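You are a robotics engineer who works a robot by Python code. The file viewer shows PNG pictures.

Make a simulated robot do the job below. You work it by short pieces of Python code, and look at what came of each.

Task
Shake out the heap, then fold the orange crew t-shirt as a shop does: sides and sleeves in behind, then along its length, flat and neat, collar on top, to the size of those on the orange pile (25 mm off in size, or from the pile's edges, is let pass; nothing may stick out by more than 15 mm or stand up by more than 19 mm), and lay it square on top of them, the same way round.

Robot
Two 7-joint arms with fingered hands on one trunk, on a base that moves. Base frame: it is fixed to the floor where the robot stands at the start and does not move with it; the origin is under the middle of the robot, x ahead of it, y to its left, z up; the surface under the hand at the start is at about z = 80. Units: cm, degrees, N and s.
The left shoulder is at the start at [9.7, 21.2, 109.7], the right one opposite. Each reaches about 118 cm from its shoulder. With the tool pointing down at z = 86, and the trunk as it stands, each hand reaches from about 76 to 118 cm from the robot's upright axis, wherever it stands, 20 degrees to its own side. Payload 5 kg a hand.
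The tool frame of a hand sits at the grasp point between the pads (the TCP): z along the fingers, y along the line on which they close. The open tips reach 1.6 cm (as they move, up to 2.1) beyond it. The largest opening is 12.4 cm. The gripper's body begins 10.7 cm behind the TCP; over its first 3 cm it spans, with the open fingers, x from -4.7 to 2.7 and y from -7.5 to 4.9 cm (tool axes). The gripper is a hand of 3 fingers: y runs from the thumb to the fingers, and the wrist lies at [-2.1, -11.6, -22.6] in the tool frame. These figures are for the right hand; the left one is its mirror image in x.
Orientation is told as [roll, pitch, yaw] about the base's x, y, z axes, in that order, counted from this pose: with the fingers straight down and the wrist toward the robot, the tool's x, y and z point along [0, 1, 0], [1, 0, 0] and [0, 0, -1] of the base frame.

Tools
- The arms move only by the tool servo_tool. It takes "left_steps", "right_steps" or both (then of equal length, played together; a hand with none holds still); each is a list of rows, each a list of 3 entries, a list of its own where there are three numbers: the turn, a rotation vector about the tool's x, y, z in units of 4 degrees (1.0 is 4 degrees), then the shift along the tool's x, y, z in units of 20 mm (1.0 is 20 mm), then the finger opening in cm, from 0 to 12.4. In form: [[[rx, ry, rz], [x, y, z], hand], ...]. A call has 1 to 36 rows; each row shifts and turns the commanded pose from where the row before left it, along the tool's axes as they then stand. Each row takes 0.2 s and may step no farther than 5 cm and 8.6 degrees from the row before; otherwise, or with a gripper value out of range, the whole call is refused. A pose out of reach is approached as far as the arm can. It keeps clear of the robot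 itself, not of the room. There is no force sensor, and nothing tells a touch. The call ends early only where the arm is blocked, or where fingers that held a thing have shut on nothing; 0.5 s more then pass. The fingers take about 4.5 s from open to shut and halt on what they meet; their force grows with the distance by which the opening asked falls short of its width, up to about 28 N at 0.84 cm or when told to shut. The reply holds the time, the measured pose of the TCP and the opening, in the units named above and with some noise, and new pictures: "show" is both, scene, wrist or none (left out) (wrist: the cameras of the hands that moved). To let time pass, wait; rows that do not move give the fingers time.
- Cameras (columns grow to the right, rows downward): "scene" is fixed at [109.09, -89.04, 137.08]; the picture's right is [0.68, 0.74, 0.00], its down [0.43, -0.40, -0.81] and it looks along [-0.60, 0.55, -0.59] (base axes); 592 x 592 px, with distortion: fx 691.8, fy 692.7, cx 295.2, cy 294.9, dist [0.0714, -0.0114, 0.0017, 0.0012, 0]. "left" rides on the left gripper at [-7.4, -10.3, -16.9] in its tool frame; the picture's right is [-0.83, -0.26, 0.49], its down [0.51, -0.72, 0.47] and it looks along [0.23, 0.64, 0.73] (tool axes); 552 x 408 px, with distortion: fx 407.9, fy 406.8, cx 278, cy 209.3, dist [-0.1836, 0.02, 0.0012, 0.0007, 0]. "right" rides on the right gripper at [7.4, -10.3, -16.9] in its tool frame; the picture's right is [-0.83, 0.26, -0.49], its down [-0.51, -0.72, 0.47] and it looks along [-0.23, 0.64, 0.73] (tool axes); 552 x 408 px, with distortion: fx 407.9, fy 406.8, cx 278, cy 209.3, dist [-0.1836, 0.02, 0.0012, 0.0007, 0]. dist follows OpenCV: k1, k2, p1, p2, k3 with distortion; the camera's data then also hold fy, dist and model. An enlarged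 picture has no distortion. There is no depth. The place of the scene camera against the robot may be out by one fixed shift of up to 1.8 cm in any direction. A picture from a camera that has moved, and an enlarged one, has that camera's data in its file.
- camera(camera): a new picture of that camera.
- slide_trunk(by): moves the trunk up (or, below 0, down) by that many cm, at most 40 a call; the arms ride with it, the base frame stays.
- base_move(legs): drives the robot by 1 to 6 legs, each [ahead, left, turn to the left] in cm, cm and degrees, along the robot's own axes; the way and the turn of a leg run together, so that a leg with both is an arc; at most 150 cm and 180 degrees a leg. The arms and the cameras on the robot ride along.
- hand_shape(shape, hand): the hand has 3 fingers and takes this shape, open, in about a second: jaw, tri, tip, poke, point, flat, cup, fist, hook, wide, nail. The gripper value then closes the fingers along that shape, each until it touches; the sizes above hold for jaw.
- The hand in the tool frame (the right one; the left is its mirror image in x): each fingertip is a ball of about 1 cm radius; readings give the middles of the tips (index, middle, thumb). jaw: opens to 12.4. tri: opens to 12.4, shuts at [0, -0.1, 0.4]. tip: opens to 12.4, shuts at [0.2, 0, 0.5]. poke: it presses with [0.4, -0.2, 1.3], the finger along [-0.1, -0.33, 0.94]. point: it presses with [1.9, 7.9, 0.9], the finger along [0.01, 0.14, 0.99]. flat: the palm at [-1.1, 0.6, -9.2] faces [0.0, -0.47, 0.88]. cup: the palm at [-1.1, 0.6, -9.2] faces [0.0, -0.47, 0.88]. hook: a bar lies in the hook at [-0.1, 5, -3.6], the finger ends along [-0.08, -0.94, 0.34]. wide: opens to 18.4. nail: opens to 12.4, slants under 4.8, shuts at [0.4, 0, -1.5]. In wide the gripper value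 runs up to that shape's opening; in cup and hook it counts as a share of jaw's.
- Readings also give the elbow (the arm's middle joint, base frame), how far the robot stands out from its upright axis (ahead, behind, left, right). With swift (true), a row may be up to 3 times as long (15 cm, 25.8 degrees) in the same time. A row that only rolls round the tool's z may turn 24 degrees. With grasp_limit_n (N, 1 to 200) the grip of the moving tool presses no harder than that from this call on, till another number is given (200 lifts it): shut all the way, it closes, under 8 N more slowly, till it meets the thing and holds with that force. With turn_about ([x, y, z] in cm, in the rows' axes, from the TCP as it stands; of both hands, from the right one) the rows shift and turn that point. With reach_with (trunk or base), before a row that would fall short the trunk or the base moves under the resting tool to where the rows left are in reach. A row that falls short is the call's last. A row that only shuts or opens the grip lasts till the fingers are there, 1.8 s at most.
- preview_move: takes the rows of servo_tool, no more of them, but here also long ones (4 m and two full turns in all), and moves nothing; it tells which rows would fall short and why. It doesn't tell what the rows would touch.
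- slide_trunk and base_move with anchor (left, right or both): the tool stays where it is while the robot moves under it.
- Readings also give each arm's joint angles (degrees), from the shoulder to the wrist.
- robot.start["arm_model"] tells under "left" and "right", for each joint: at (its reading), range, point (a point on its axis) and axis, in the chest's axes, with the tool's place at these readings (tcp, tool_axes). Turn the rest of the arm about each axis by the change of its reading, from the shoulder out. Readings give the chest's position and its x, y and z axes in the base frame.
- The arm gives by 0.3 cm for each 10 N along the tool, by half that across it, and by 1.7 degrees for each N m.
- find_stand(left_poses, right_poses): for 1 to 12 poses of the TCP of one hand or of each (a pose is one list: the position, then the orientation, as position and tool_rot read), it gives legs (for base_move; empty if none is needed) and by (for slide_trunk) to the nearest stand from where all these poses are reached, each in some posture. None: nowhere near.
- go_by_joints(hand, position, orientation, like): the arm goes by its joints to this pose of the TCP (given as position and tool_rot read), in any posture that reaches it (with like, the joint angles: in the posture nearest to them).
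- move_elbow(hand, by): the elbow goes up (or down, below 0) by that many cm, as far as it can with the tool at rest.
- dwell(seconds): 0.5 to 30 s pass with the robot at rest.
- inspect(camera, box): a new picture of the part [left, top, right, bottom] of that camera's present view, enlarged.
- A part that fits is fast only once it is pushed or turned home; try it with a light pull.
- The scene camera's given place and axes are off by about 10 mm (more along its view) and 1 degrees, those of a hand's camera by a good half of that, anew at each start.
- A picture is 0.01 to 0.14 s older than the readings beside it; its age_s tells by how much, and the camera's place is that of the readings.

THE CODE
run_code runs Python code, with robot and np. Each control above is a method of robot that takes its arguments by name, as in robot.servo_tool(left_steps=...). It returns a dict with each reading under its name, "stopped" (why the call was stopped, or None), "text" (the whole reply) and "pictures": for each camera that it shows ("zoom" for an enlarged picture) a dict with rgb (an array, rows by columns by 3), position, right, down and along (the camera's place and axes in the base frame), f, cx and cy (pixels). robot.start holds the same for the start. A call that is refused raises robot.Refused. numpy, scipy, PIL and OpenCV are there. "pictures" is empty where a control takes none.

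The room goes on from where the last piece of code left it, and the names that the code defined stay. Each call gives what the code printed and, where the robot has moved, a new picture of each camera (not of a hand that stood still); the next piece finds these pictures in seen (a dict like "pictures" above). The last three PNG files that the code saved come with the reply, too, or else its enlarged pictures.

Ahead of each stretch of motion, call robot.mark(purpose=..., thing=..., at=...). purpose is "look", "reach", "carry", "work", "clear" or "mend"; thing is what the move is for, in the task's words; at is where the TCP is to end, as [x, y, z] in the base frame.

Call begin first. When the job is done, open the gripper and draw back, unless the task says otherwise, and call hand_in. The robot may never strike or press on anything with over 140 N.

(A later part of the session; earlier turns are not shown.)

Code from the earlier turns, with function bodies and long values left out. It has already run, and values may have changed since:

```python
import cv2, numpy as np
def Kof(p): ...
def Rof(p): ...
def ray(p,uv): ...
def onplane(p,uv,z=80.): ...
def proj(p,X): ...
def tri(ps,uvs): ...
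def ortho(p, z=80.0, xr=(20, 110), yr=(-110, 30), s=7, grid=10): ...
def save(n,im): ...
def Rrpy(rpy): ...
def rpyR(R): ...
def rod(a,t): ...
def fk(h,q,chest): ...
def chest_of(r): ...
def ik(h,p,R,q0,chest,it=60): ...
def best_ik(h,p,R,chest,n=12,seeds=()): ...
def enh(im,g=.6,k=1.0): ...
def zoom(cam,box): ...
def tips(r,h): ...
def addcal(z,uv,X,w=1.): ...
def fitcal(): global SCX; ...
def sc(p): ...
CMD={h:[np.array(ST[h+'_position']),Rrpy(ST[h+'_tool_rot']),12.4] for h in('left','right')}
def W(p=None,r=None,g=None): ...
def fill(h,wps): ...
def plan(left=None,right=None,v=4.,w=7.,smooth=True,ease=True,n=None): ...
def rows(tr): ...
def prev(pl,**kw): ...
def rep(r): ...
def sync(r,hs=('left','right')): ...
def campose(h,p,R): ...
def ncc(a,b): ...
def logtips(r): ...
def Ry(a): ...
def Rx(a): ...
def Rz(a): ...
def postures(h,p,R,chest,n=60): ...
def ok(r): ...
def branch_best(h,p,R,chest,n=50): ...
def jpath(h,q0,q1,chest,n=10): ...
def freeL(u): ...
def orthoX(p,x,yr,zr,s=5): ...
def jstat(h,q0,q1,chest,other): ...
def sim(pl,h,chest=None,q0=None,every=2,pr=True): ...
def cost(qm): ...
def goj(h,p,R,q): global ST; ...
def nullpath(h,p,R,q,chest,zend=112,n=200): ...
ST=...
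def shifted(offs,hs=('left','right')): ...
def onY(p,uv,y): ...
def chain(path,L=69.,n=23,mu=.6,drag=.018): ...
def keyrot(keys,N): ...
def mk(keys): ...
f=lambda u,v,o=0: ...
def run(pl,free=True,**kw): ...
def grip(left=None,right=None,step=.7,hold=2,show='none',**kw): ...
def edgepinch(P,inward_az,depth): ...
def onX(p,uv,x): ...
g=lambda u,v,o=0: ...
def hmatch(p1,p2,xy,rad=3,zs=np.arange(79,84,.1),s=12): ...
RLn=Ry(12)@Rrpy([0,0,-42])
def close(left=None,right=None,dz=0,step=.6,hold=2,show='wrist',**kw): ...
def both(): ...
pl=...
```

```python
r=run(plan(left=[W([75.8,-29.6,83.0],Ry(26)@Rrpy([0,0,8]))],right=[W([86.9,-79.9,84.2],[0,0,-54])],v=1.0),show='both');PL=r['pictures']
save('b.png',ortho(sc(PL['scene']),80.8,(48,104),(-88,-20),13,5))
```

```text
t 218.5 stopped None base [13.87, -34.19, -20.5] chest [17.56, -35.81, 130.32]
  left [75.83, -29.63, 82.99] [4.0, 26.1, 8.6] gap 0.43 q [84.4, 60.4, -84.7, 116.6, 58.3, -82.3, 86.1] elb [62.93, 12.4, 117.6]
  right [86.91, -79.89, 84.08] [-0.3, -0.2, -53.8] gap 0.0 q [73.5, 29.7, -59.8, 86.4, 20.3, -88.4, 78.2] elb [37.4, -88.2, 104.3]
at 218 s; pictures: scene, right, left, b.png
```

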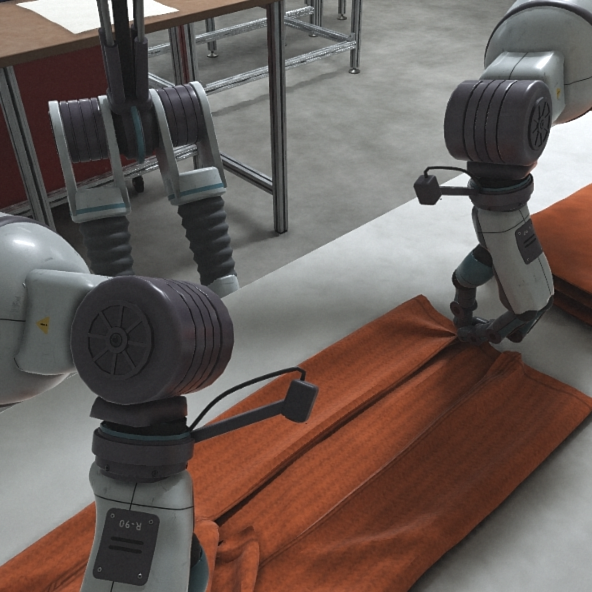

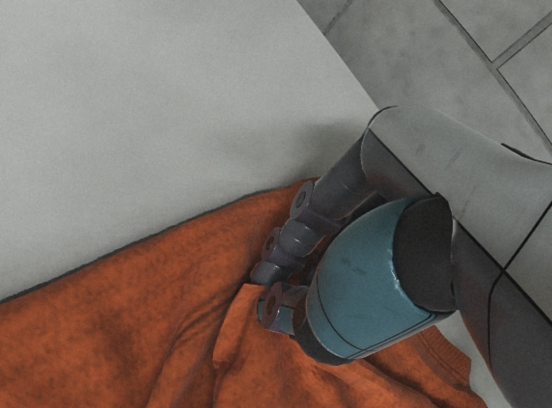

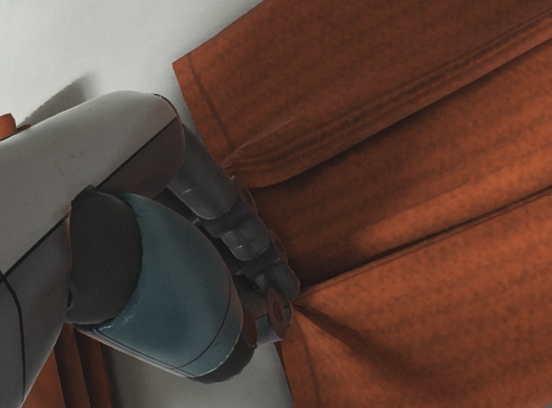

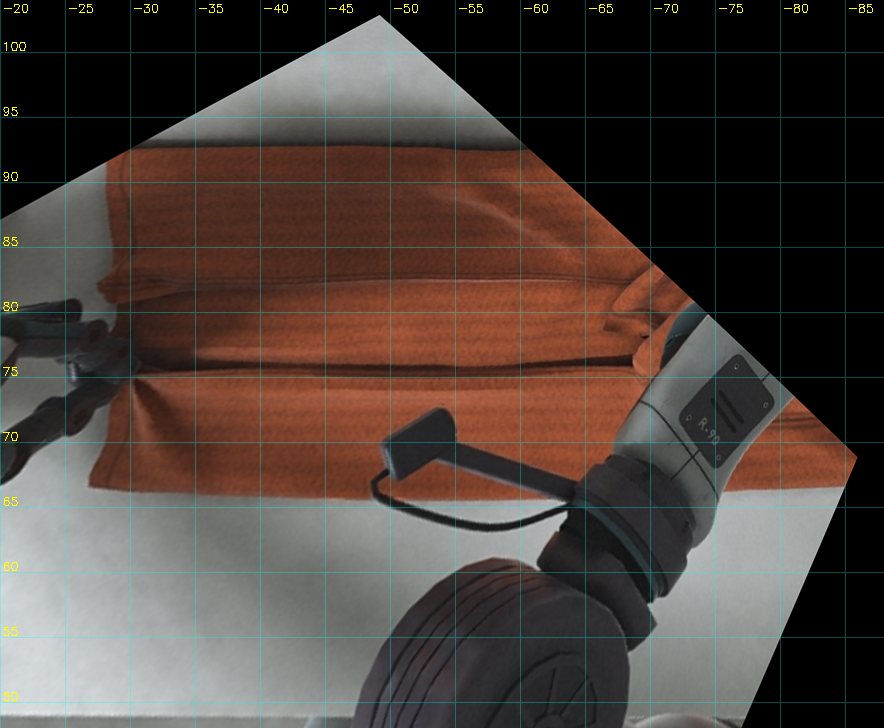

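```python
robot.mark(purpose='clear',thing='let go of the near side of the orange t-shirt',at=[87,-80,88])
r=run(plan(right=[W([87,-79.6,83.5])],left=[W([75.9,-29.6,83.0])],v=1),quiet=True)
r=grip(left=2.0,right=2.4,step=.7,hold=1,quiet=True)
T=[[93,-91,81],[67,-91,81],[80,-95,80],[80,-68,81],[93,-65,81],[66,-65,81]]
for h,p,r_ in(('left',[90,-62,104],[0,0,-75]),('left',[91,-58,106],[0,0,-70]),('right',[68,-92,104],[0,0,40]),('right',[72,-93,104],[0,0,55]),('right',[78,-94,104],[0,0,65])):
    print(h,proj(campose(h,p,Rrpy(r_)),T).round().tolist())
```

```text
left [[331.0, 151.0], [523.0, 80.0], [418.0, 100.0], [479.0, 284.0], [358.0, 343.0], [631.0, 270.0]]
left [[358.0, 128.0], [545.0, 73.0], [444.0, 85.0], [491.0, 259.0], [373.0, 306.0], [633.0, 256.0]]
right [[331.0, 275.0], [152.0, 362.0], [268.0, 346.0], [174.0, 147.0], [244.0, 119.0], [55.0, 144.0]]
right [[327.0, 317.0], [110.0, 354.0], [239.0, 373.0], [195.0, 156.0], [273.0, 146.0], [81.0, 128.0]]
right [[293.0, 338.0], [49.0, 330.0], [183.0, 378.0], [183.0, 154.0], [270.0, 157.0], [74.0, 111.0]]
at 222 s; pictures: scene, right, left
```

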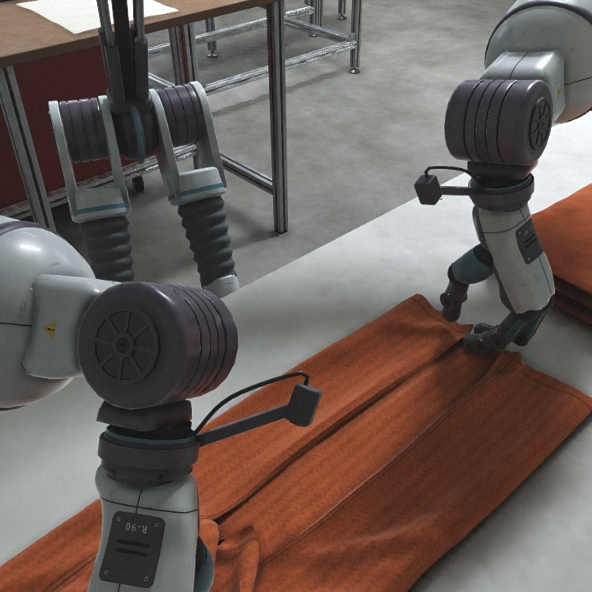

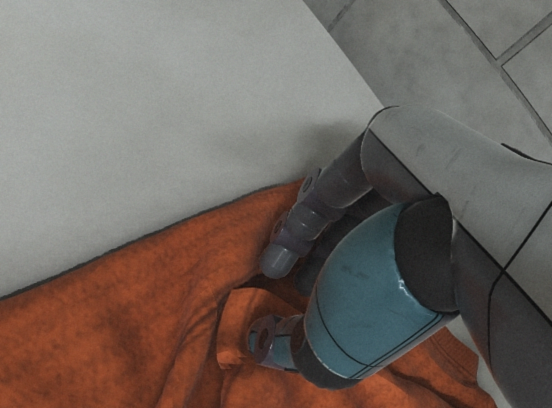

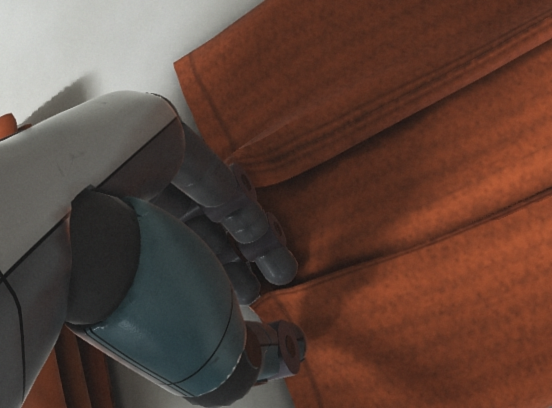

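```python
pl=plan(left=[W(CMD['left'][0]+[0,0,4],None,2.6),W([82,-40,98],[0,12,-25],3),W([90,-58,105],[0,0,-66],3.5)],right=[W(CMD['right'][0]+[0,0,5],None,3),W([80,-82,97],[0,0,-15],3),W([70,-88,102],[0,0,35],3.5)],v=4,w=8)
o=sim(pl,'right',chest_of(ST),every=4);print([a[2][5].round().tolist() for a in o[::3]])
if ok(prev(pl)):
    robot.mark(purpose='reach',thing='shoulder corners of the orange t-shirt',at=[70,-88,102])
    r=run(pl,show='both');PM=r['pictures']
    save('a.png',np.hstack([ortho(PM[k],81,(58,102),(-102,-52),14,5) for k in('left','right')]));save('b.png',ortho(sc(PM['scene']),80.8,(55,104),(-88,-20),13,5))
```

```text
0 [ 87. -80.  84.] [ 73.  29. -60.  86.  20. -88.  78.] e 0.0 elb [ 37. -88. 104.]
4 [ 84. -80.  94.] [ 77.  38. -57.  98.  32. -84.  61.] e 0.0 elb [ 34. -94. 109.]
8 [ 77. -83.  99.] [ 77.  53. -54. 105.  56. -68.  27.] e 0.0 elb [  25. -100.  113.]
12 [ 71. -87. 102.] [ 77.  61. -51. 102.  87. -66. -19.] e 0.0 elb [  19. -102.  117.]
13 [ 70. -88. 102.] [ 77.  62. -50. 101.  91. -67. -24.] e 0.0 elb [  18. -102.  117.]
[[78.0, -71.0, 106.0], [76.0, -74.0, 114.0], [69.0, -80.0, 119.0], [65.0, -88.0, 122.0], [62.0, -95.0, 124.0]]
rows 13 | every row is in reach
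left fingertips at the last pose, as now bent (base frame): [[90.1, -60.1, 104.5], [92.3, -59.2, 104.5], [89.3, -56.0, 104.7]]
right fingertips at the last pose, as now bent (base frame): [[71.2, -86.2, 101.5], [72.6, -88.1, 101.5], [68.2, -89.3, 101.6]]
t 225.0 stopped None base [13.86, -34.19, -20.5] chest [17.59, -35.81, 130.29]
  left [90.17, -57.96, 105.02] [-0.2, 0.0, -65.6] gap 3.38 q [101.0, 38.4, -77.2, 94.6, 75.6, -60.2, 11.0] elb [72.71, -5.01, 122.89]
  right [70.05, -88.05, 102.05] [0.2, -0.2, 34.6] gap 3.28 q [75.9, 61.1, -48.6, 101.0, 90.1, -67.4, -24.2] elb [18.5, -102.01, 116.48]
at 225 s; pictures: scene, right, left, a.png, b.png
```

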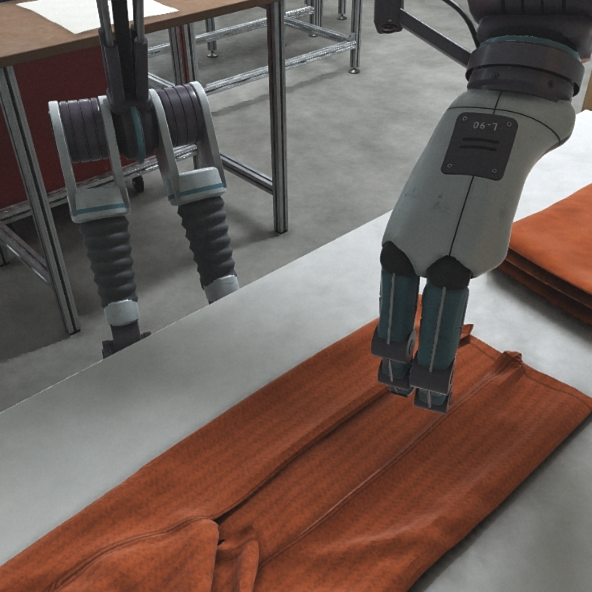

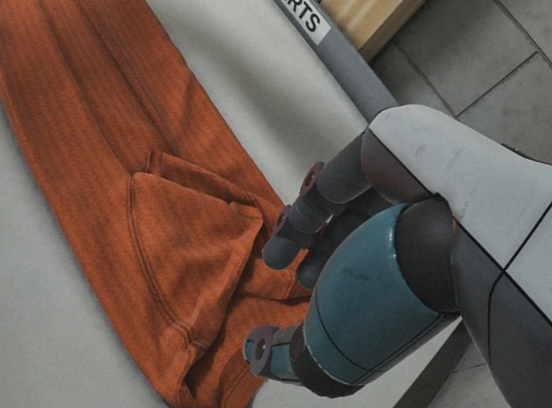

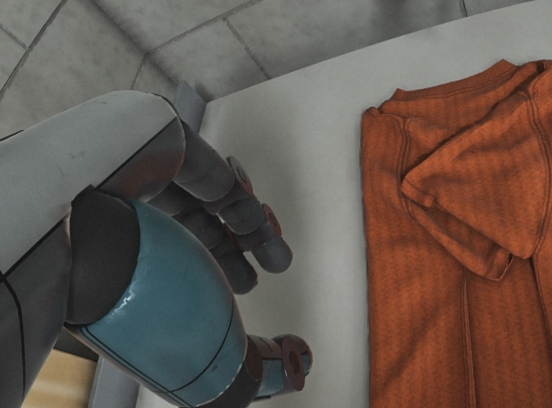

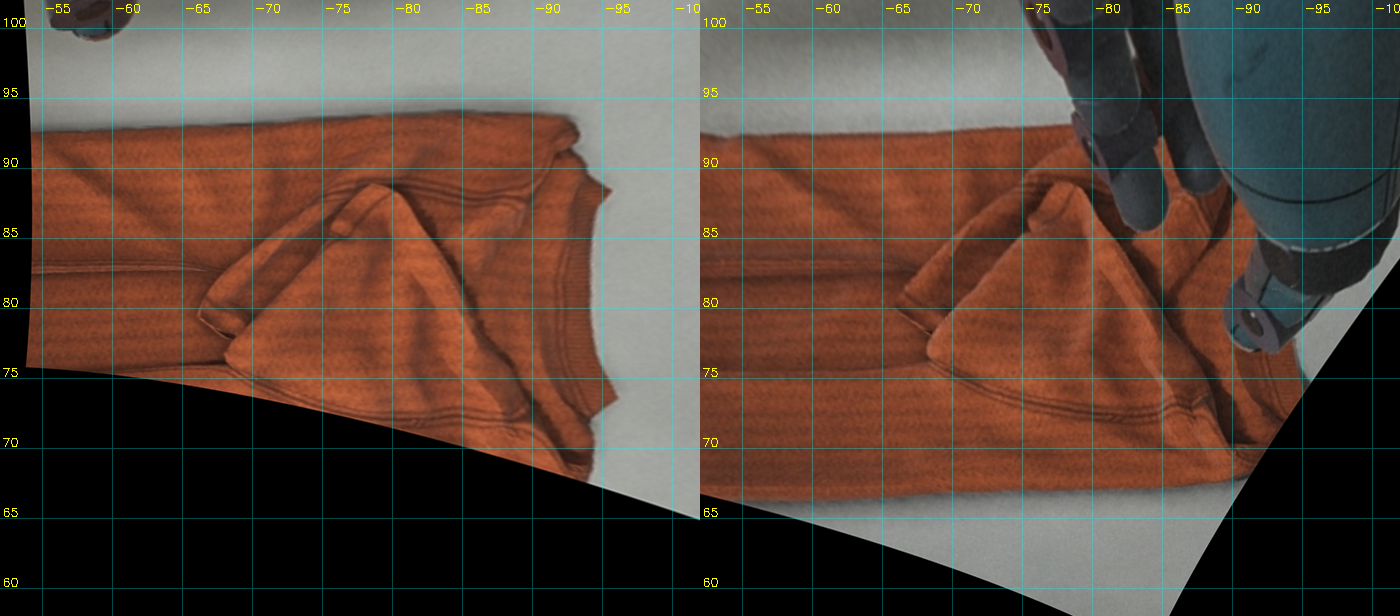

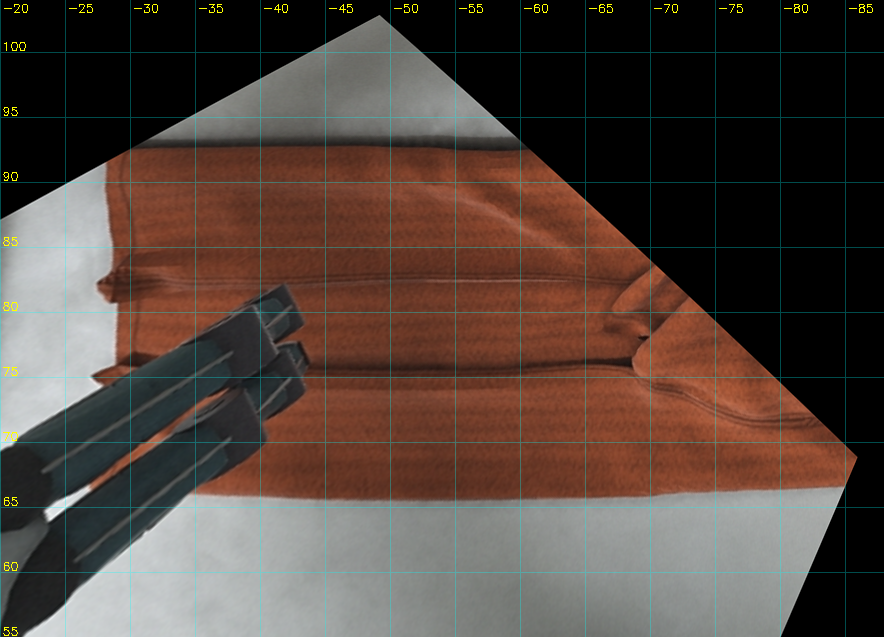

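```python
def hmap(ps,xr,yr,zs=np.arange(79.5,86,.2),s=6,win=9):
    best=None
    for z in zs:
        F=[]
        for p in ps:
            A=ortho(p,z,xr,yr,s,0)[...,0].astype(np.float32);valid=(A>20).astype(np.float32);A=np.log(A+10)
            A=cv2.GaussianBlur(A,(0,0),1.0)-cv2.GaussianBlur(A,(0,0),4);F.append(A)
        B=lambda a:cv2.GaussianBlur(a,(0,0),win/1.5)
        c=0;n=0
        for i in range(len(F)):
            for j in range(i):c=c+B(F[i]*F[j])/np.sqrt(B(F[i]**2)*B(F[j]**2)+1e-9);n+=1
        c/=n
        if best is None:best=c;Z=np.full(c.shape,z)
        else:m=c>best;Z[m]=z;best=np.maximum(best,c)
    return Z,best
ml=zoom('left',[345,40,552,300]);mr=zoom('right',[80,130,330,408])
Z,C=hmap([ml,mr],(64,96),(-98,-60))
print('   y',list(range(-62,-97,-2)))
for x in range(94,64,-2):print(x,' '.join('%4.1f'%(Z[int((96-x)*6),int((-60-y)*6)]-80) if C[int((96-x)*6),int((-60-y)*6)]>.5 else '   .' for y in range(-62,-97,-2)))
save('a.png',cv2.resize(np.hstack([enh(ml['rgb'],.7,1.4),enh(mr['rgb'],.7,1.4)]),None,fx=1.4,fy=1.4,interpolation=cv2.INTER_CUBIC))
```

```text
y [-62, -64, -66, -68, -70, -72, -74, -76, -78, -80, -82, -84, -86, -88, -90, -92, -94, -96]
94  0.1  0.1  0.1 -0.1  0.1  0.1  0.1 -0.1    .    .    .    .    .    .    .    .    .    .
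92  0.5  0.5  0.3  0.3    .    .  0.3    .    .    .    .    .    .    .    .    .    .    .
90  0.7  0.7  0.7  0.7  0.9  0.7    .  1.7  1.5    .    .    .    .    .    .    .    .    .
88  1.1  1.1  1.1  0.7  0.7    .    .  1.5  1.5    .    .    .    .    .    .    .    .    .
86  1.3  1.3  1.3    .    .  1.9    .  1.3  1.3  2.9  2.9    .    .    .  1.3    .    .    .
84  1.7  1.7  1.5  1.5  1.7  1.9  1.9    .  1.5  3.1  2.9  2.3    .    .  5.3    .    .    .
82  1.9  1.9  1.9  1.3  1.5  1.7  1.9  1.7  1.3  1.5  2.7  2.5    .    .  5.5    .    .    .
80  2.3  2.3  2.3    .  4.7  1.7  1.9  1.5  1.3  1.7  1.9  2.3  1.3  0.9    .    .    .    .
78  2.5  2.5    .  1.3    .  1.9  1.9  1.5  1.7  1.9  1.7  2.1  1.3  1.3  1.5    .    .    .
76  2.9  2.7  1.1    .    .  2.3  2.1  2.3  2.3  2.1  1.7  1.9  1.9  1.5  1.5    .    .  5.3
74  3.1  3.1    .    .    .  4.1  2.3  2.5  2.3  1.9  1.5  1.3    .  1.7  1.7  1.9  5.3  5.3
72    .    .    .    .    .    .    .    .  2.3  1.9  1.5  1.3  2.7  2.7  2.7  2.1  5.5  5.3
70    .    .    .    .    .    .    .  4.1    .    .    .    .    .  3.5  3.5  5.7  5.5  5.5
68    .    .    .    .    .    .    .    .    .    . -0.3  1.1    .    .    .  5.7  5.7  5.5
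66    .    .    .    .    .    .    .    .    .    . -0.1  1.5    .    .    .  5.7  5.7  5.7
at 225 s; pictures: a.png
```

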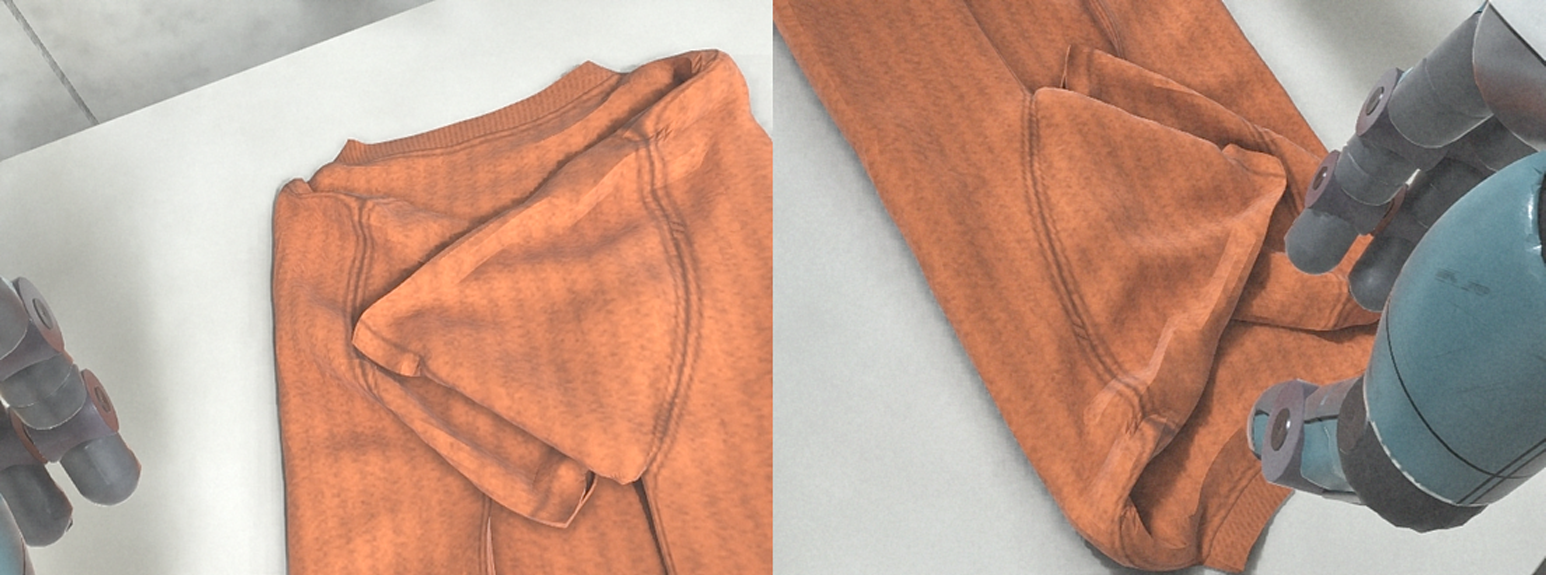

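```python
RLs=Rx(-8)@Ry(-6)@Rrpy([0,0,-68]);RRs=Rx(-4)@Rrpy([0,0,54])
pl=plan(left=[W([91,-80,96],Rx(-4)@Ry(-3)@Rrpy([0,0,-67]),4),W([91.8,-90.5,87.5],RLs,4)],right=[W([69.3,-90.5,94],Rx(-2)@Rrpy([0,0,48]),4),W([69,-91,88],RRs,4)],v=3.5)
CH=chest_of(ST);o=sim(pl,'left',every=4);o=sim(pl,'right',every=4);print(o[-1][2].round())
if ok(prev(pl)):
    robot.mark(purpose='reach',thing='shoulder corners of the orange t-shirt',at=[91.8,-91,82])
    r=run(pl,show='wrist');PN=r['pictures'];print(r['stands out'])
    nl=zoom('left',[230,200,490,400]);nr=zoom('right',[110,200,370,400]);save('b.png',np.hstack([enh(nl['rgb'],.7,1.4),enh(nr['rgb'],.7,1.4)]))
    save('a.png',np.hstack([ortho(PN[k],81,(62,98),(-100,-78),20,2) for k in('left','right')]+[ortho(PM['left'],81,(62,98),(-100,-78),20,2)]))
```

```text
0 [ 90. -58. 105.] [101.  38. -77.  95.  76. -60.  11.] e 0.0 elb [ 73.  -5. 123.]
4 [ 91. -71. 101.] [ 99.  24. -79.  82.  69. -55.  13.] e 0.0 elb [ 74. -16. 121.]
8 [ 91. -84.  94.] [ 96.   9. -81.  63.  65. -46.   9.] e 0.0 elb [ 71. -29. 117.]
11 [ 92. -91.  88.] [ 92.  -1. -81.  46.  66. -37.   1.] e 0.0 elb [ 67. -37. 114.]
0 [ 70. -88. 102.] [ 76.  61. -49. 101.  90. -67. -24.] e 0.0 elb [  18. -102.  117.]
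4 [ 70. -90.  98.] [ 74.  60. -49.  97.  93. -68. -37.] e 0.0 elb [  19. -102.  115.]
8 [ 69. -91.  92.] [ 71.  59. -51.  92.  95. -68. -49.] e 0.0 elb [  19. -101.  113.]
11 [ 69. -91.  88.] [ 69.  57. -52.  90.  94. -68. -55.] e 0.0 elb [  20. -100.  112.]
[[  15.  -48.  130.]
 [  12.  -56.  130.]
 [  13.  -70.  124.]
 [  20. -100.  112.]
 [  34. -102.  111.]
 [  64. -100.  111.]
 [  66.  -98.  107.]]
rows 11 | every row is in reach
left fingertips at the last pose, as now bent (base frame): [[92.1, -93.3, 87.3], [94.3, -92.3, 87.4], [90.8, -87.9, 86.6]]
right fingertips at the last pose, as now bent (base frame): [[69.9, -88.4, 87.2], [71.8, -89.8, 87.3], [67.3, -93.3, 87.7]]
t 227.8 stopped None base [13.86, -34.19, -20.5] chest [17.52, -35.72, 130.33]
  left [91.83, -90.4, 87.35] [2.7, -9.5, -67.8] gap 3.85 q [91.7, -1.7, -79.8, 45.9, 65.2, -37.2, 0.5] elb [67.21, -36.91, 113.9]
  right [68.97, -90.92, 87.98] [-2.3, 3.0, 53.8] gap 3.82 q [69.4, 57.1, -52.1, 89.6, 94.5, -67.4, -55.2] elb [19.58, -100.31, 112.21]
[99.0, 26.0, 28.0, 69.0]
at 228 s; pictures: scene, right, left, b.png, a.png
```

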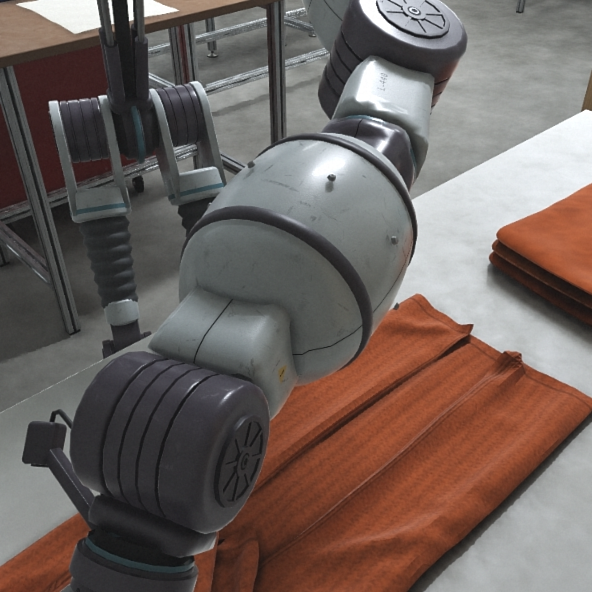

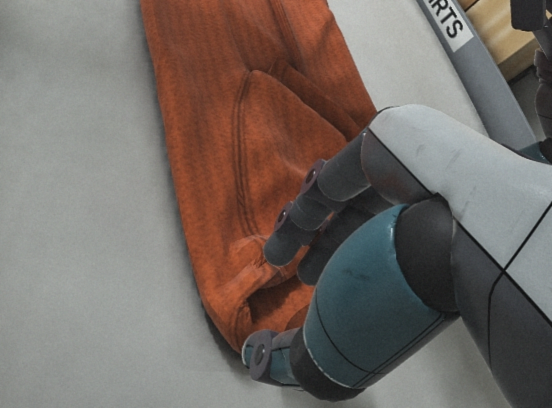

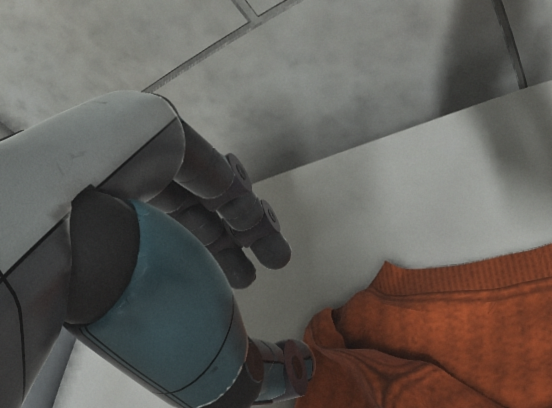

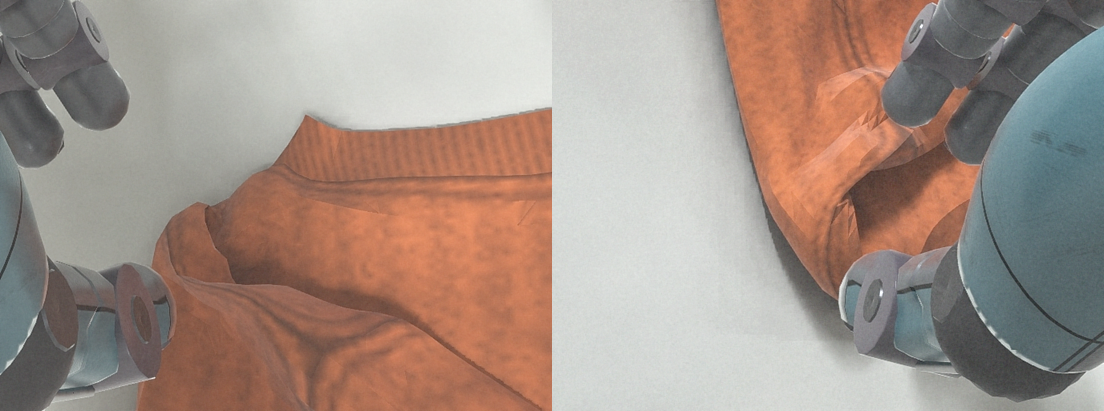

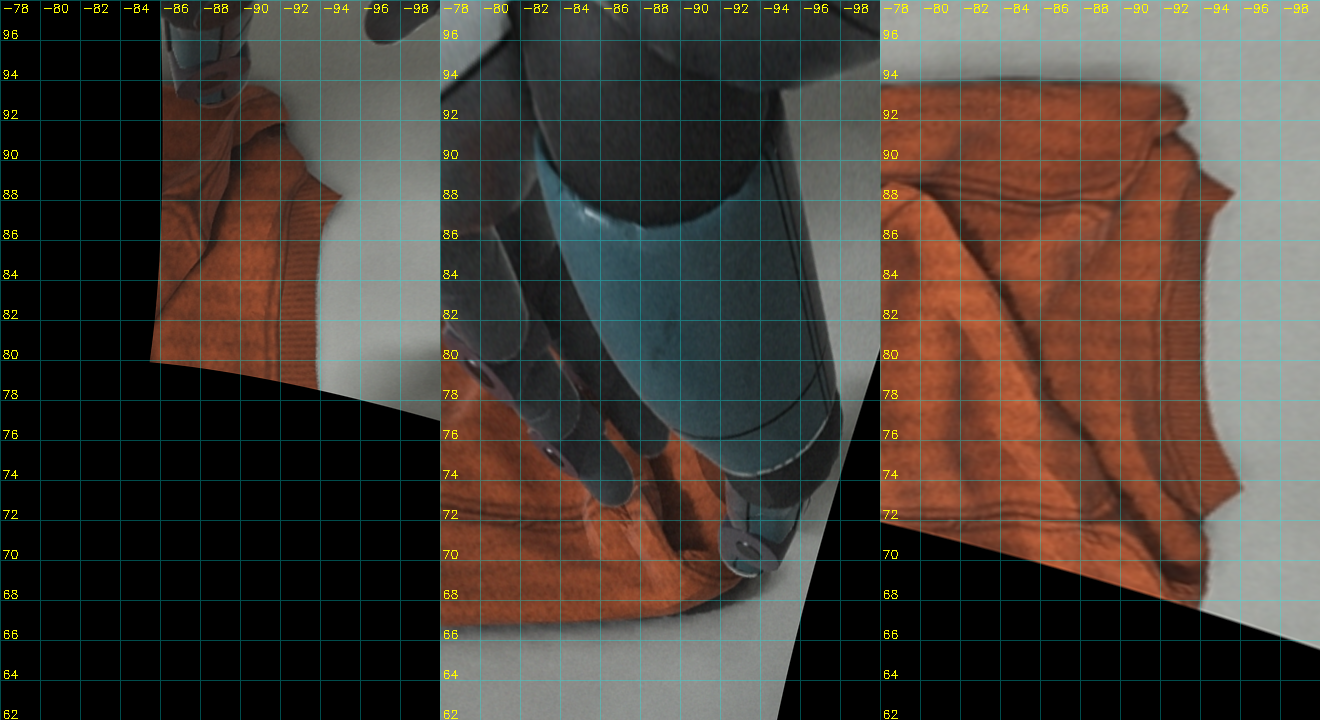

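```python
pl=plan(left=[W([91.9,-91.0,82.3],RLs,3.8)],right=[W([69.5,-92.0,81.8],RRs,3.8)],v=1.6)
if ok(prev(pl)):
    r=run(pl,free=False,show='wrist');im1=both()
    if not r['stopped']:
        r=close(left=[0,0,-.7],right=[0,0,-.4],show='both');save('a.png',np.vstack([im1,both()]))
        save('b.png',ortho(sc(r['pictures']['scene']),80.5,(55,104),(-60,-10),13,5))
```

```text
rows 5 | every row is in reach
left fingertips at the last pose, as now bent (base frame): [[92.3, -94.2, 82.3], [94.5, -93.3, 82.4], [90.8, -88.4, 81.4]]
right fingertips at the last pose, as now bent (base frame): [[70.5, -89.2, 81.0], [72.5, -90.6, 81.1], [67.7, -94.5, 81.5]]
t 229.3 stopped None base [13.86, -34.19, -20.5] chest [17.43, -35.69, 130.34]
  left [91.8, -91.01, 82.59] [2.3, -9.7, -67.7] gap 3.82 q [90.7, -5.0, -84.2, 37.9, 72.4, -31.5, -5.0] elb [65.49, -39.28, 113.0]
  right [69.4, -92.01, 82.09] [-2.3, 3.2, 54.3] gap 3.74 q [66.9, 54.4, -53.0, 83.8, 93.9, -65.0, -60.7] elb [20.51, -99.19, 109.91]
t 231.5 stopped None base [13.86, -34.19, -20.5] chest [17.33, -35.65, 130.32]
  left [91.65, -91.09, 82.32] [2.3, -9.8, -67.8] gap 0.0 q [90.4, -5.3, -84.0, 37.4, 72.5, -31.4, -5.5] elb [65.31, -39.5, 112.79]
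  right [69.44, -91.96, 81.88] [-2.3, 3.1, 54.2] gap 0.0 q [66.8, 54.2, -52.9, 83.5, 93.9, -64.9, -60.9] elb [20.51, -99.09, 109.7]
at 232 s; pictures: scene, right, left, a.png, b.png
```

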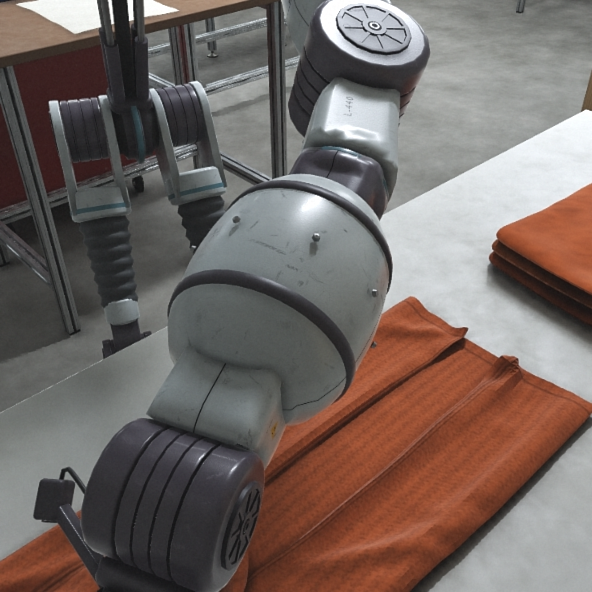

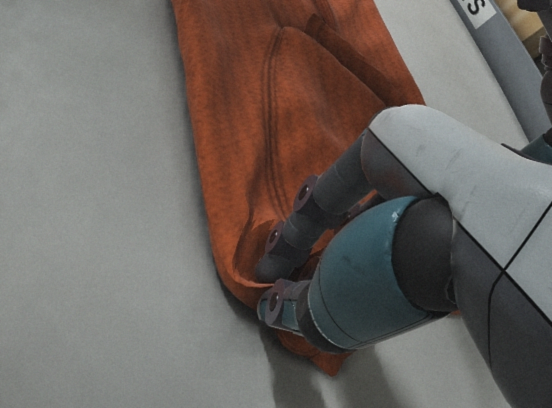

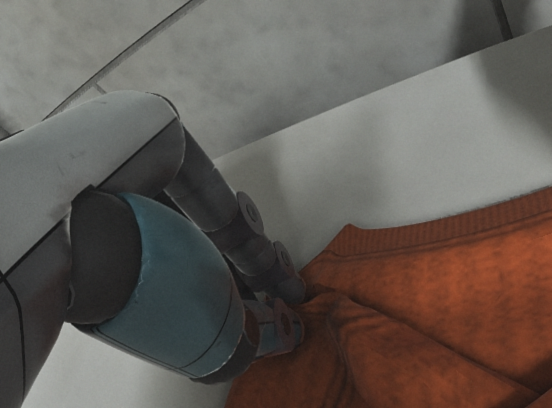

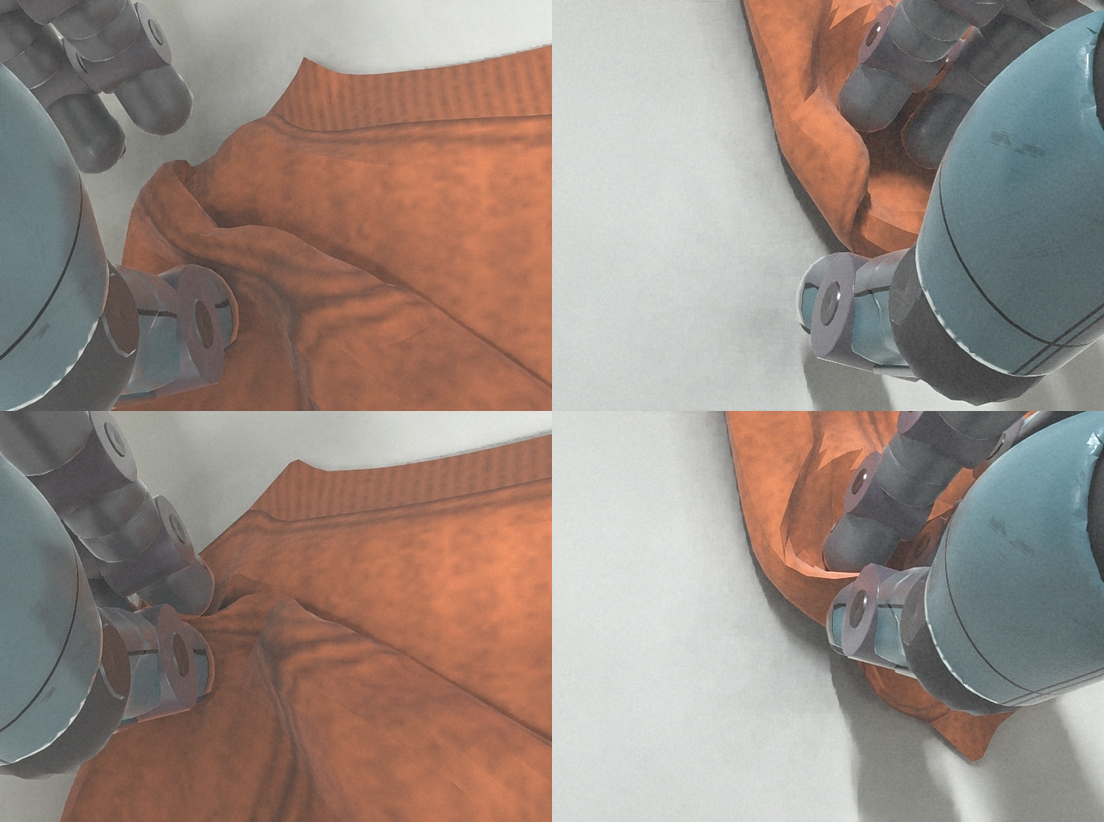

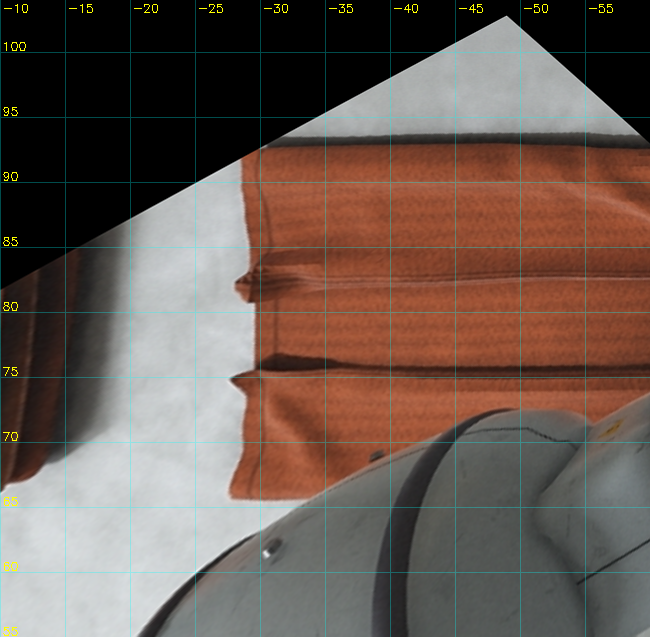

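```python
print(ST['left_fingertips'],ST['right_fingertips'])
pl=plan(left=[W([91.9,-90.3,85]),W([91.8,-86.5,90])],right=[W([69.4,-91.3,85]),W([69.3,-87.3,90])],v=2.2)
if ok(prev(pl)):
    robot.mark(purpose='work',thing='fold the orange t-shirt along its length, collar end over the hem',at=[91,-29,84])
    r=run(pl,show='both');save('a.png',both());print(ST['left_fingertips'],ST['right_fingertips'])
```

```text
[[-0.62, 0.53, 0.48], [1.64, 0.38, 0.47], [0.21, -1.45, 0.44]] [[0.81, 1.38, 0.48], [-1.45, 0.36, 0.47], [0.01, -0.6, 0.41]]
rows 6 | every row is in reach
left fingertips at the last pose, as now bent (base frame): [[91.3, -87.6, 89.5], [93.4, -86.1, 89.7], [91.4, -85.5, 89.4]]
right fingertips at the last pose, as now bent (base frame): [[69.1, -85.7, 89.3], [70.4, -88.3, 89.7], [69.1, -87.6, 89.6]]
t 233.5 stopped None base [13.86, -34.19, -20.5] chest [17.55, -35.84, 130.35]
  left [91.74, -86.58, 90.0] [2.3, -9.8, -67.8] gap 0.0 q [95.0, 5.9, -85.1, 57.3, 66.2, -37.3, 7.9] elb [70.3, -31.4, 116.2]
  right [69.25, -87.39, 89.91] [-2.3, 3.5, 54.3] gap 0.0 q [70.7, 56.7, -52.9, 94.2, 92.2, -67.9, -49.6] elb [20.22, -100.3, 112.49]
[[-0.96, 0.7, 0.61], [1.49, -0.33, 0.15], [0.18, -1.06, 0.43]] [[1.17, 1.27, 0.51], [-1.44, -0.17, 0.3], [-0.05, -0.34, 0.3]]
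at 234 s; pictures: scene, right, left, a.png
```

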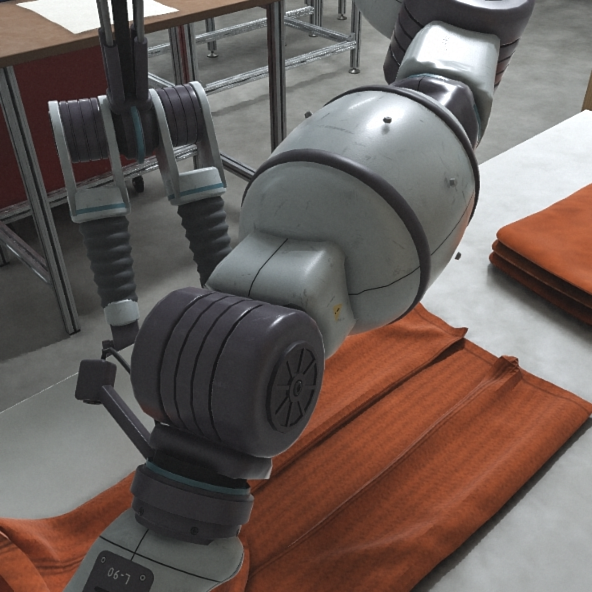

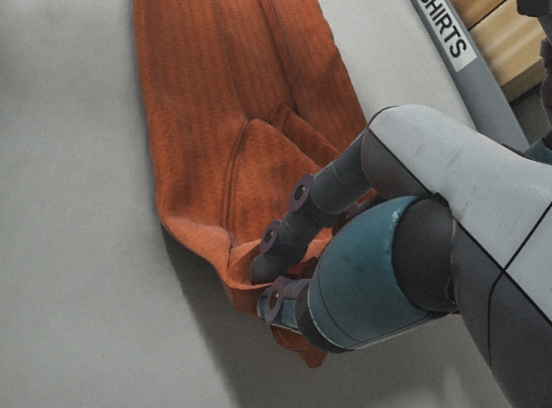

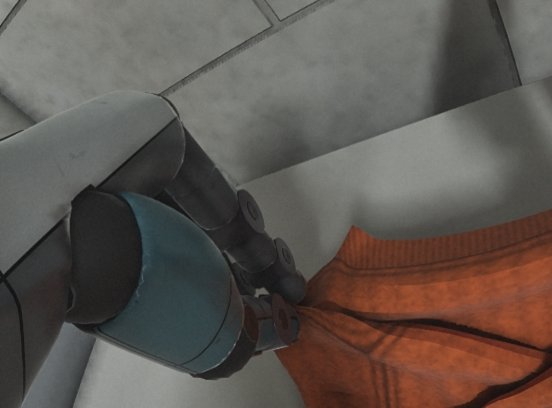

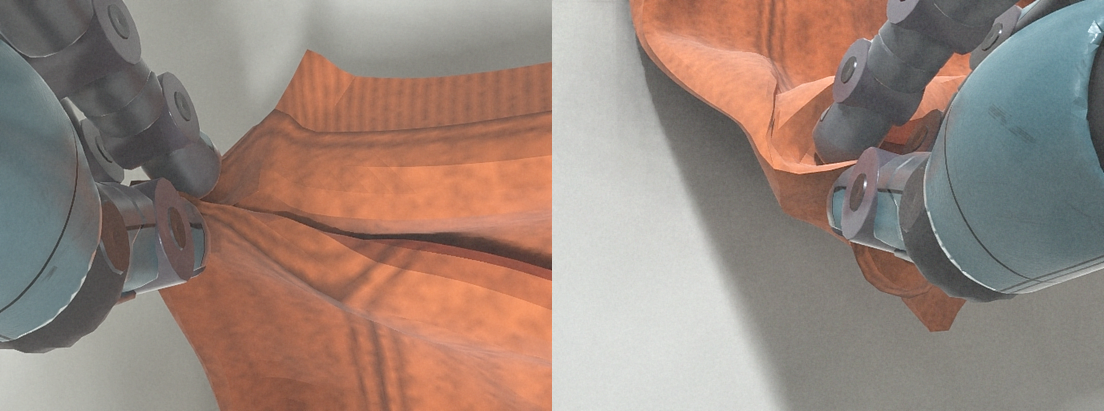

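```python
pl=plan(left=[W([91.6,-75,100.5],Rx(-9)@Ry(-5)@Rrpy([0,0,-74])),W([91.2,-61,108.8],Rx(-12)@Ry(-4)@Rrpy([0,0,-84])),W([90.9,-47,100.5],Rx(-15)@Ry(-2)@Rrpy([0,0,-94])),W([90.7,-37,91.7],Rx(-17)@Rrpy([0,0,-100])),W([90.6,-31.5,86.3],Rx(-18)@Rrpy([0,0,-103]))],
        right=[W([69.1,-75,100.5],Rx(-4)@Rrpy([0,0,62])),W([68.7,-61,108.8],Rx(-5)@Rrpy([0,0,72])),W([68.4,-47,100.5],Rx(-8)@Rrpy([0,0,86])),W([68.2,-37,91.7],Rx(-11)@Rrpy([0,0,95])),W([68.1,-31.5,86.3],Rx(-13)@Rrpy([0,0,100]))],v=3,w=5)
CH=chest_of(ST);o=sim(pl,'left',every=5);print(o[-1][2].round());o=sim(pl,'right',every=5);print(o[-1][2].round())
if ok(prev(pl)):
    r=run(pl,show='both');PO=r['pictures']
    save('b.png',ortho(sc(PO['scene']),81.3,(55,104),(-75,-10),13,5))
    save('a.png',np.hstack([ortho(PO[k],81.3,(55,104),(-75,-10),10,5) for k in('left','right')]))
```

```text
0 [ 92. -87.  90.] [ 95.   6. -85.  57.  66. -37.   8.] e 0.0 elb [ 70. -31. 116.]
5 [ 92. -77.  99.] [ 99.  20. -83.  76.  73. -43.   4.] e 0.0 elb [ 74. -20. 120.]
10 [ 91. -64. 108.] [101.  36. -77.  89.  88. -48. -12.] e 0.0 elb [ 73.  -7. 123.]
15 [ 91. -51. 103.] [ 93.  49. -71.  94. 104. -50. -38.] e 0.0 elb [ 69.   3. 120.]
20 [ 91. -39.  94.] [ 80.  56. -66.  90. 119. -53. -66.] e 0.0 elb [ 64.  10. 116.]
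24 [ 91. -32.  86.] [ 72.  59. -64.  84. 126. -57. -84.] e 0.0 elb [ 61.  13. 113.]
[[ 24. -24. 130.]
 [ 27. -17. 130.]
 [ 36.  -7. 125.]
 [ 61.  13. 113.]
 [ 74.   6. 110.]
 [ 95. -14. 104.]
 [ 95. -19. 101.]]
0 [ 69. -87.  90.] [ 71.  57. -53.  94.  92. -68. -50.] e 0.0 elb [  20. -100.  112.]
5 [ 69. -77.  99.] [ 77.  54. -53. 105.  92. -75. -39.] e 0.0 elb [  24. -100.  114.]
10 [ 69. -64. 108.] [ 86.  44. -55. 112.  93. -83. -29.] e 0.0 elb [ 33. -97. 116.]
15 [ 68. -51. 103.] [ 86.  31. -62. 112.  88. -83. -28.] e 0.0 elb [ 41. -91. 113.]
20 [ 68. -39.  94.] [ 83.  19. -72. 106.  80. -82. -32.] e 0.0 elb [ 47. -82. 108.]
24 [ 68. -32.  86.] [ 81.   9. -79.  98.  77. -81. -37.] e 0.0 elb [ 49. -75. 106.]
[[ 15. -48. 130.]
 [ 12. -56. 130.]
 [ 23. -63. 122.]
 [ 49. -75. 106.]
 [ 59. -64. 106.]
 [ 72. -37. 111.]
 [ 72. -35. 106.]]
rows 24 | every row is in reach
left fingertips at the last pose, as now bent (base frame): [[89.5, -32.0, 85.9], [92.2, -31.4, 86.3], [91.0, -30.6, 85.7]]
right fingertips at the last pose, as now bent (base frame): [[66.8, -30.6, 85.6], [69.7, -31.4, 86.0], [68.2, -31.8, 86.1]]
t 241.6 stopped None base [13.86, -34.2, -20.5] chest [17.53, -35.86, 130.36]
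  left [90.71, -31.49, 86.33] [4.1, -17.4, -103.5] gap 0.0 q [72.0, 58.8, -63.2, 84.0, 125.5, -57.5, -83.2] elb [61.12, 12.39, 113.31]
  right [68.15, -31.5, 86.26] [2.5, 12.6, 100.1] gap 0.0 q [81.0, 9.3, -78.9, 97.4, 77.0, -80.4, -36.7] elb [49.28, -74.71, 105.9]
at 242 s; pictures: scene, right, left, b.png, a.png
```

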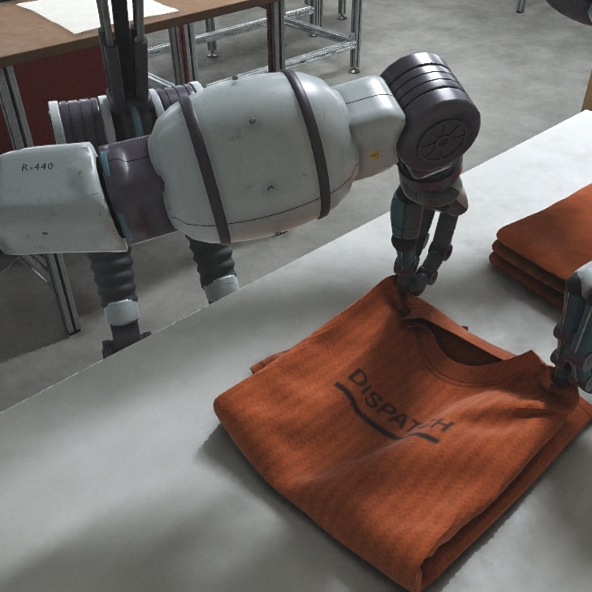

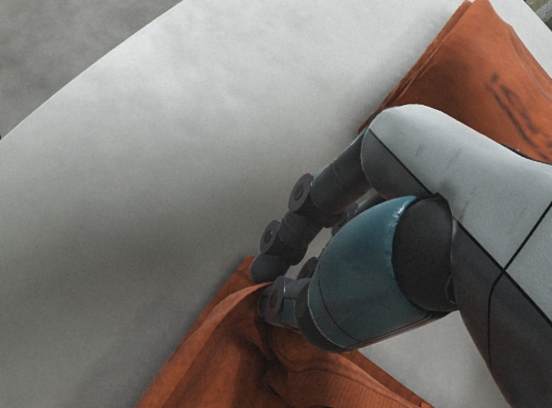

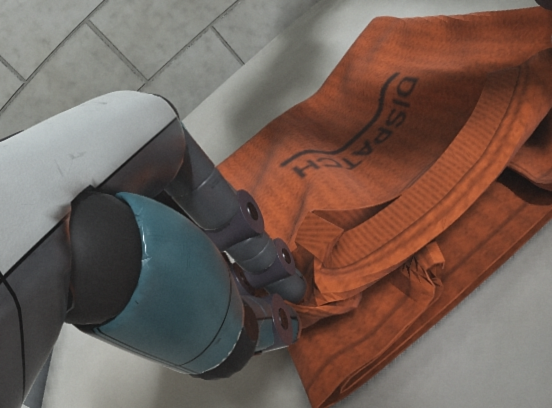

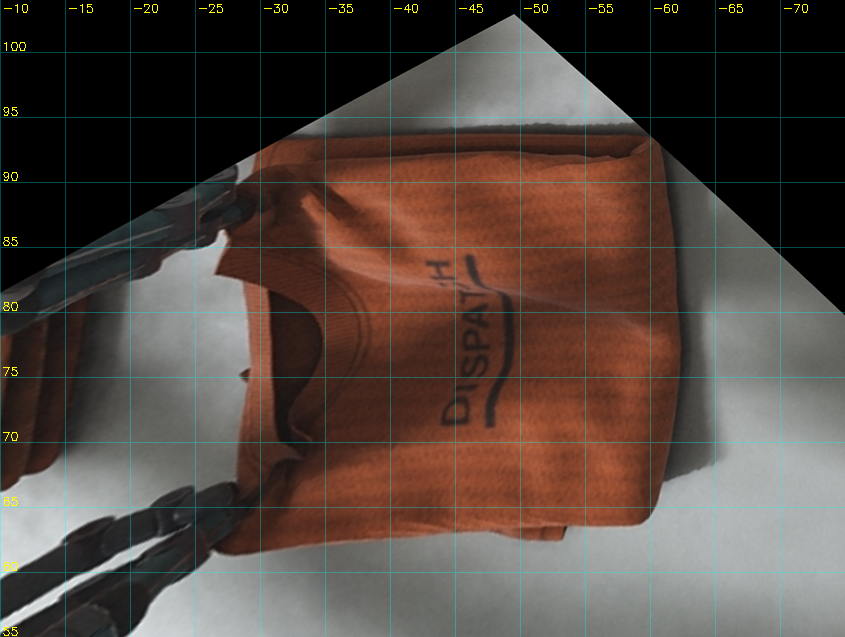

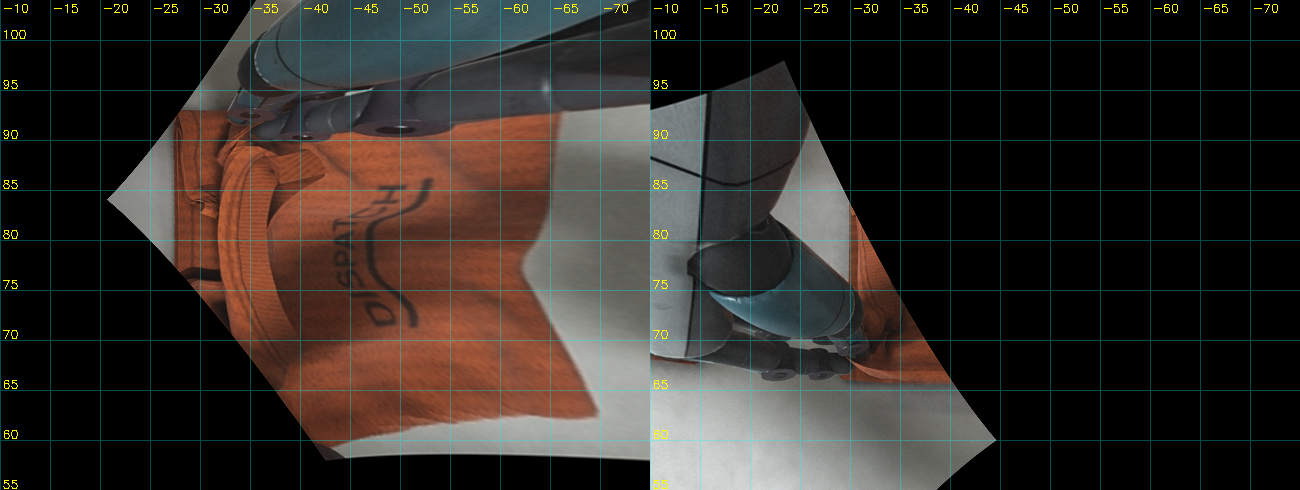

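```python
a=zoom('scene',[200,310,340,450]);b=zoom('scene',[380,260,592,440]);c=zoom('scene',[380,420,592,592]);d=zoom('left',[260,40,552,400])
save('a.png',enh(np.hstack([a['rgb'],b['rgb']]),.7,1.4));save('b.png',enh(c['rgb'],.7,1.4));save('c.png',cv2.resize(enh(d['rgb'],.7,1.4),None,fx=1.6,fy=1.6,interpolation=cv2.INTER_CUBIC))
S=sc(PO['scene']);print(tri([S,PO['left']],[(214,402),(378,17)]),tri([S,PO['left']],[(531,350),(298,212)]),tri([S,PO['left']],[(335,384),(398,72)]),tri([S,PO['left']],[(439,441),(282,165)]),sep='\n')
for z in(80.5,81.5,82.5):print(onplane(S,[(251,368),(265,358),(290,348),(250,373)],z).round(1).tolist())
```

```text
(array([ 65.94254386, -60.92885651,  83.77718127]), [np.float64(0.14795588651661365), np.float64(0.14795588651661207)])
(array([ 86.53467506, -33.77426828,  87.60302114]), [np.float64(0.3940470759584023), np.float64(0.3940470759584176)])
(array([ 72.1810782 , -48.84165968,  82.55876249]), [np.float64(0.05610458084180861), np.float64(0.05610458084179433)])
(array([ 85.76851381, -47.80807612,  83.68886928]), [np.float64(0.21449794537649103), np.float64(0.21449794537650183)])
[[61.9, -52.7, 80.5], [61.7, -50.3, 80.5], [62.5, -46.9, 80.5], [62.5, -53.3, 80.5]]
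[[62.8, -53.3, 81.5], [62.6, -51.0, 81.5], [63.3, -47.6, 81.5], [63.4, -53.9, 81.5]]
[[63.7, -54.0, 82.5], [63.5, -51.7, 82.5], [64.2, -48.4, 82.5], [64.2, -54.6, 82.5]]
at 242 s; pictures: a.png, b.png, c.png
```

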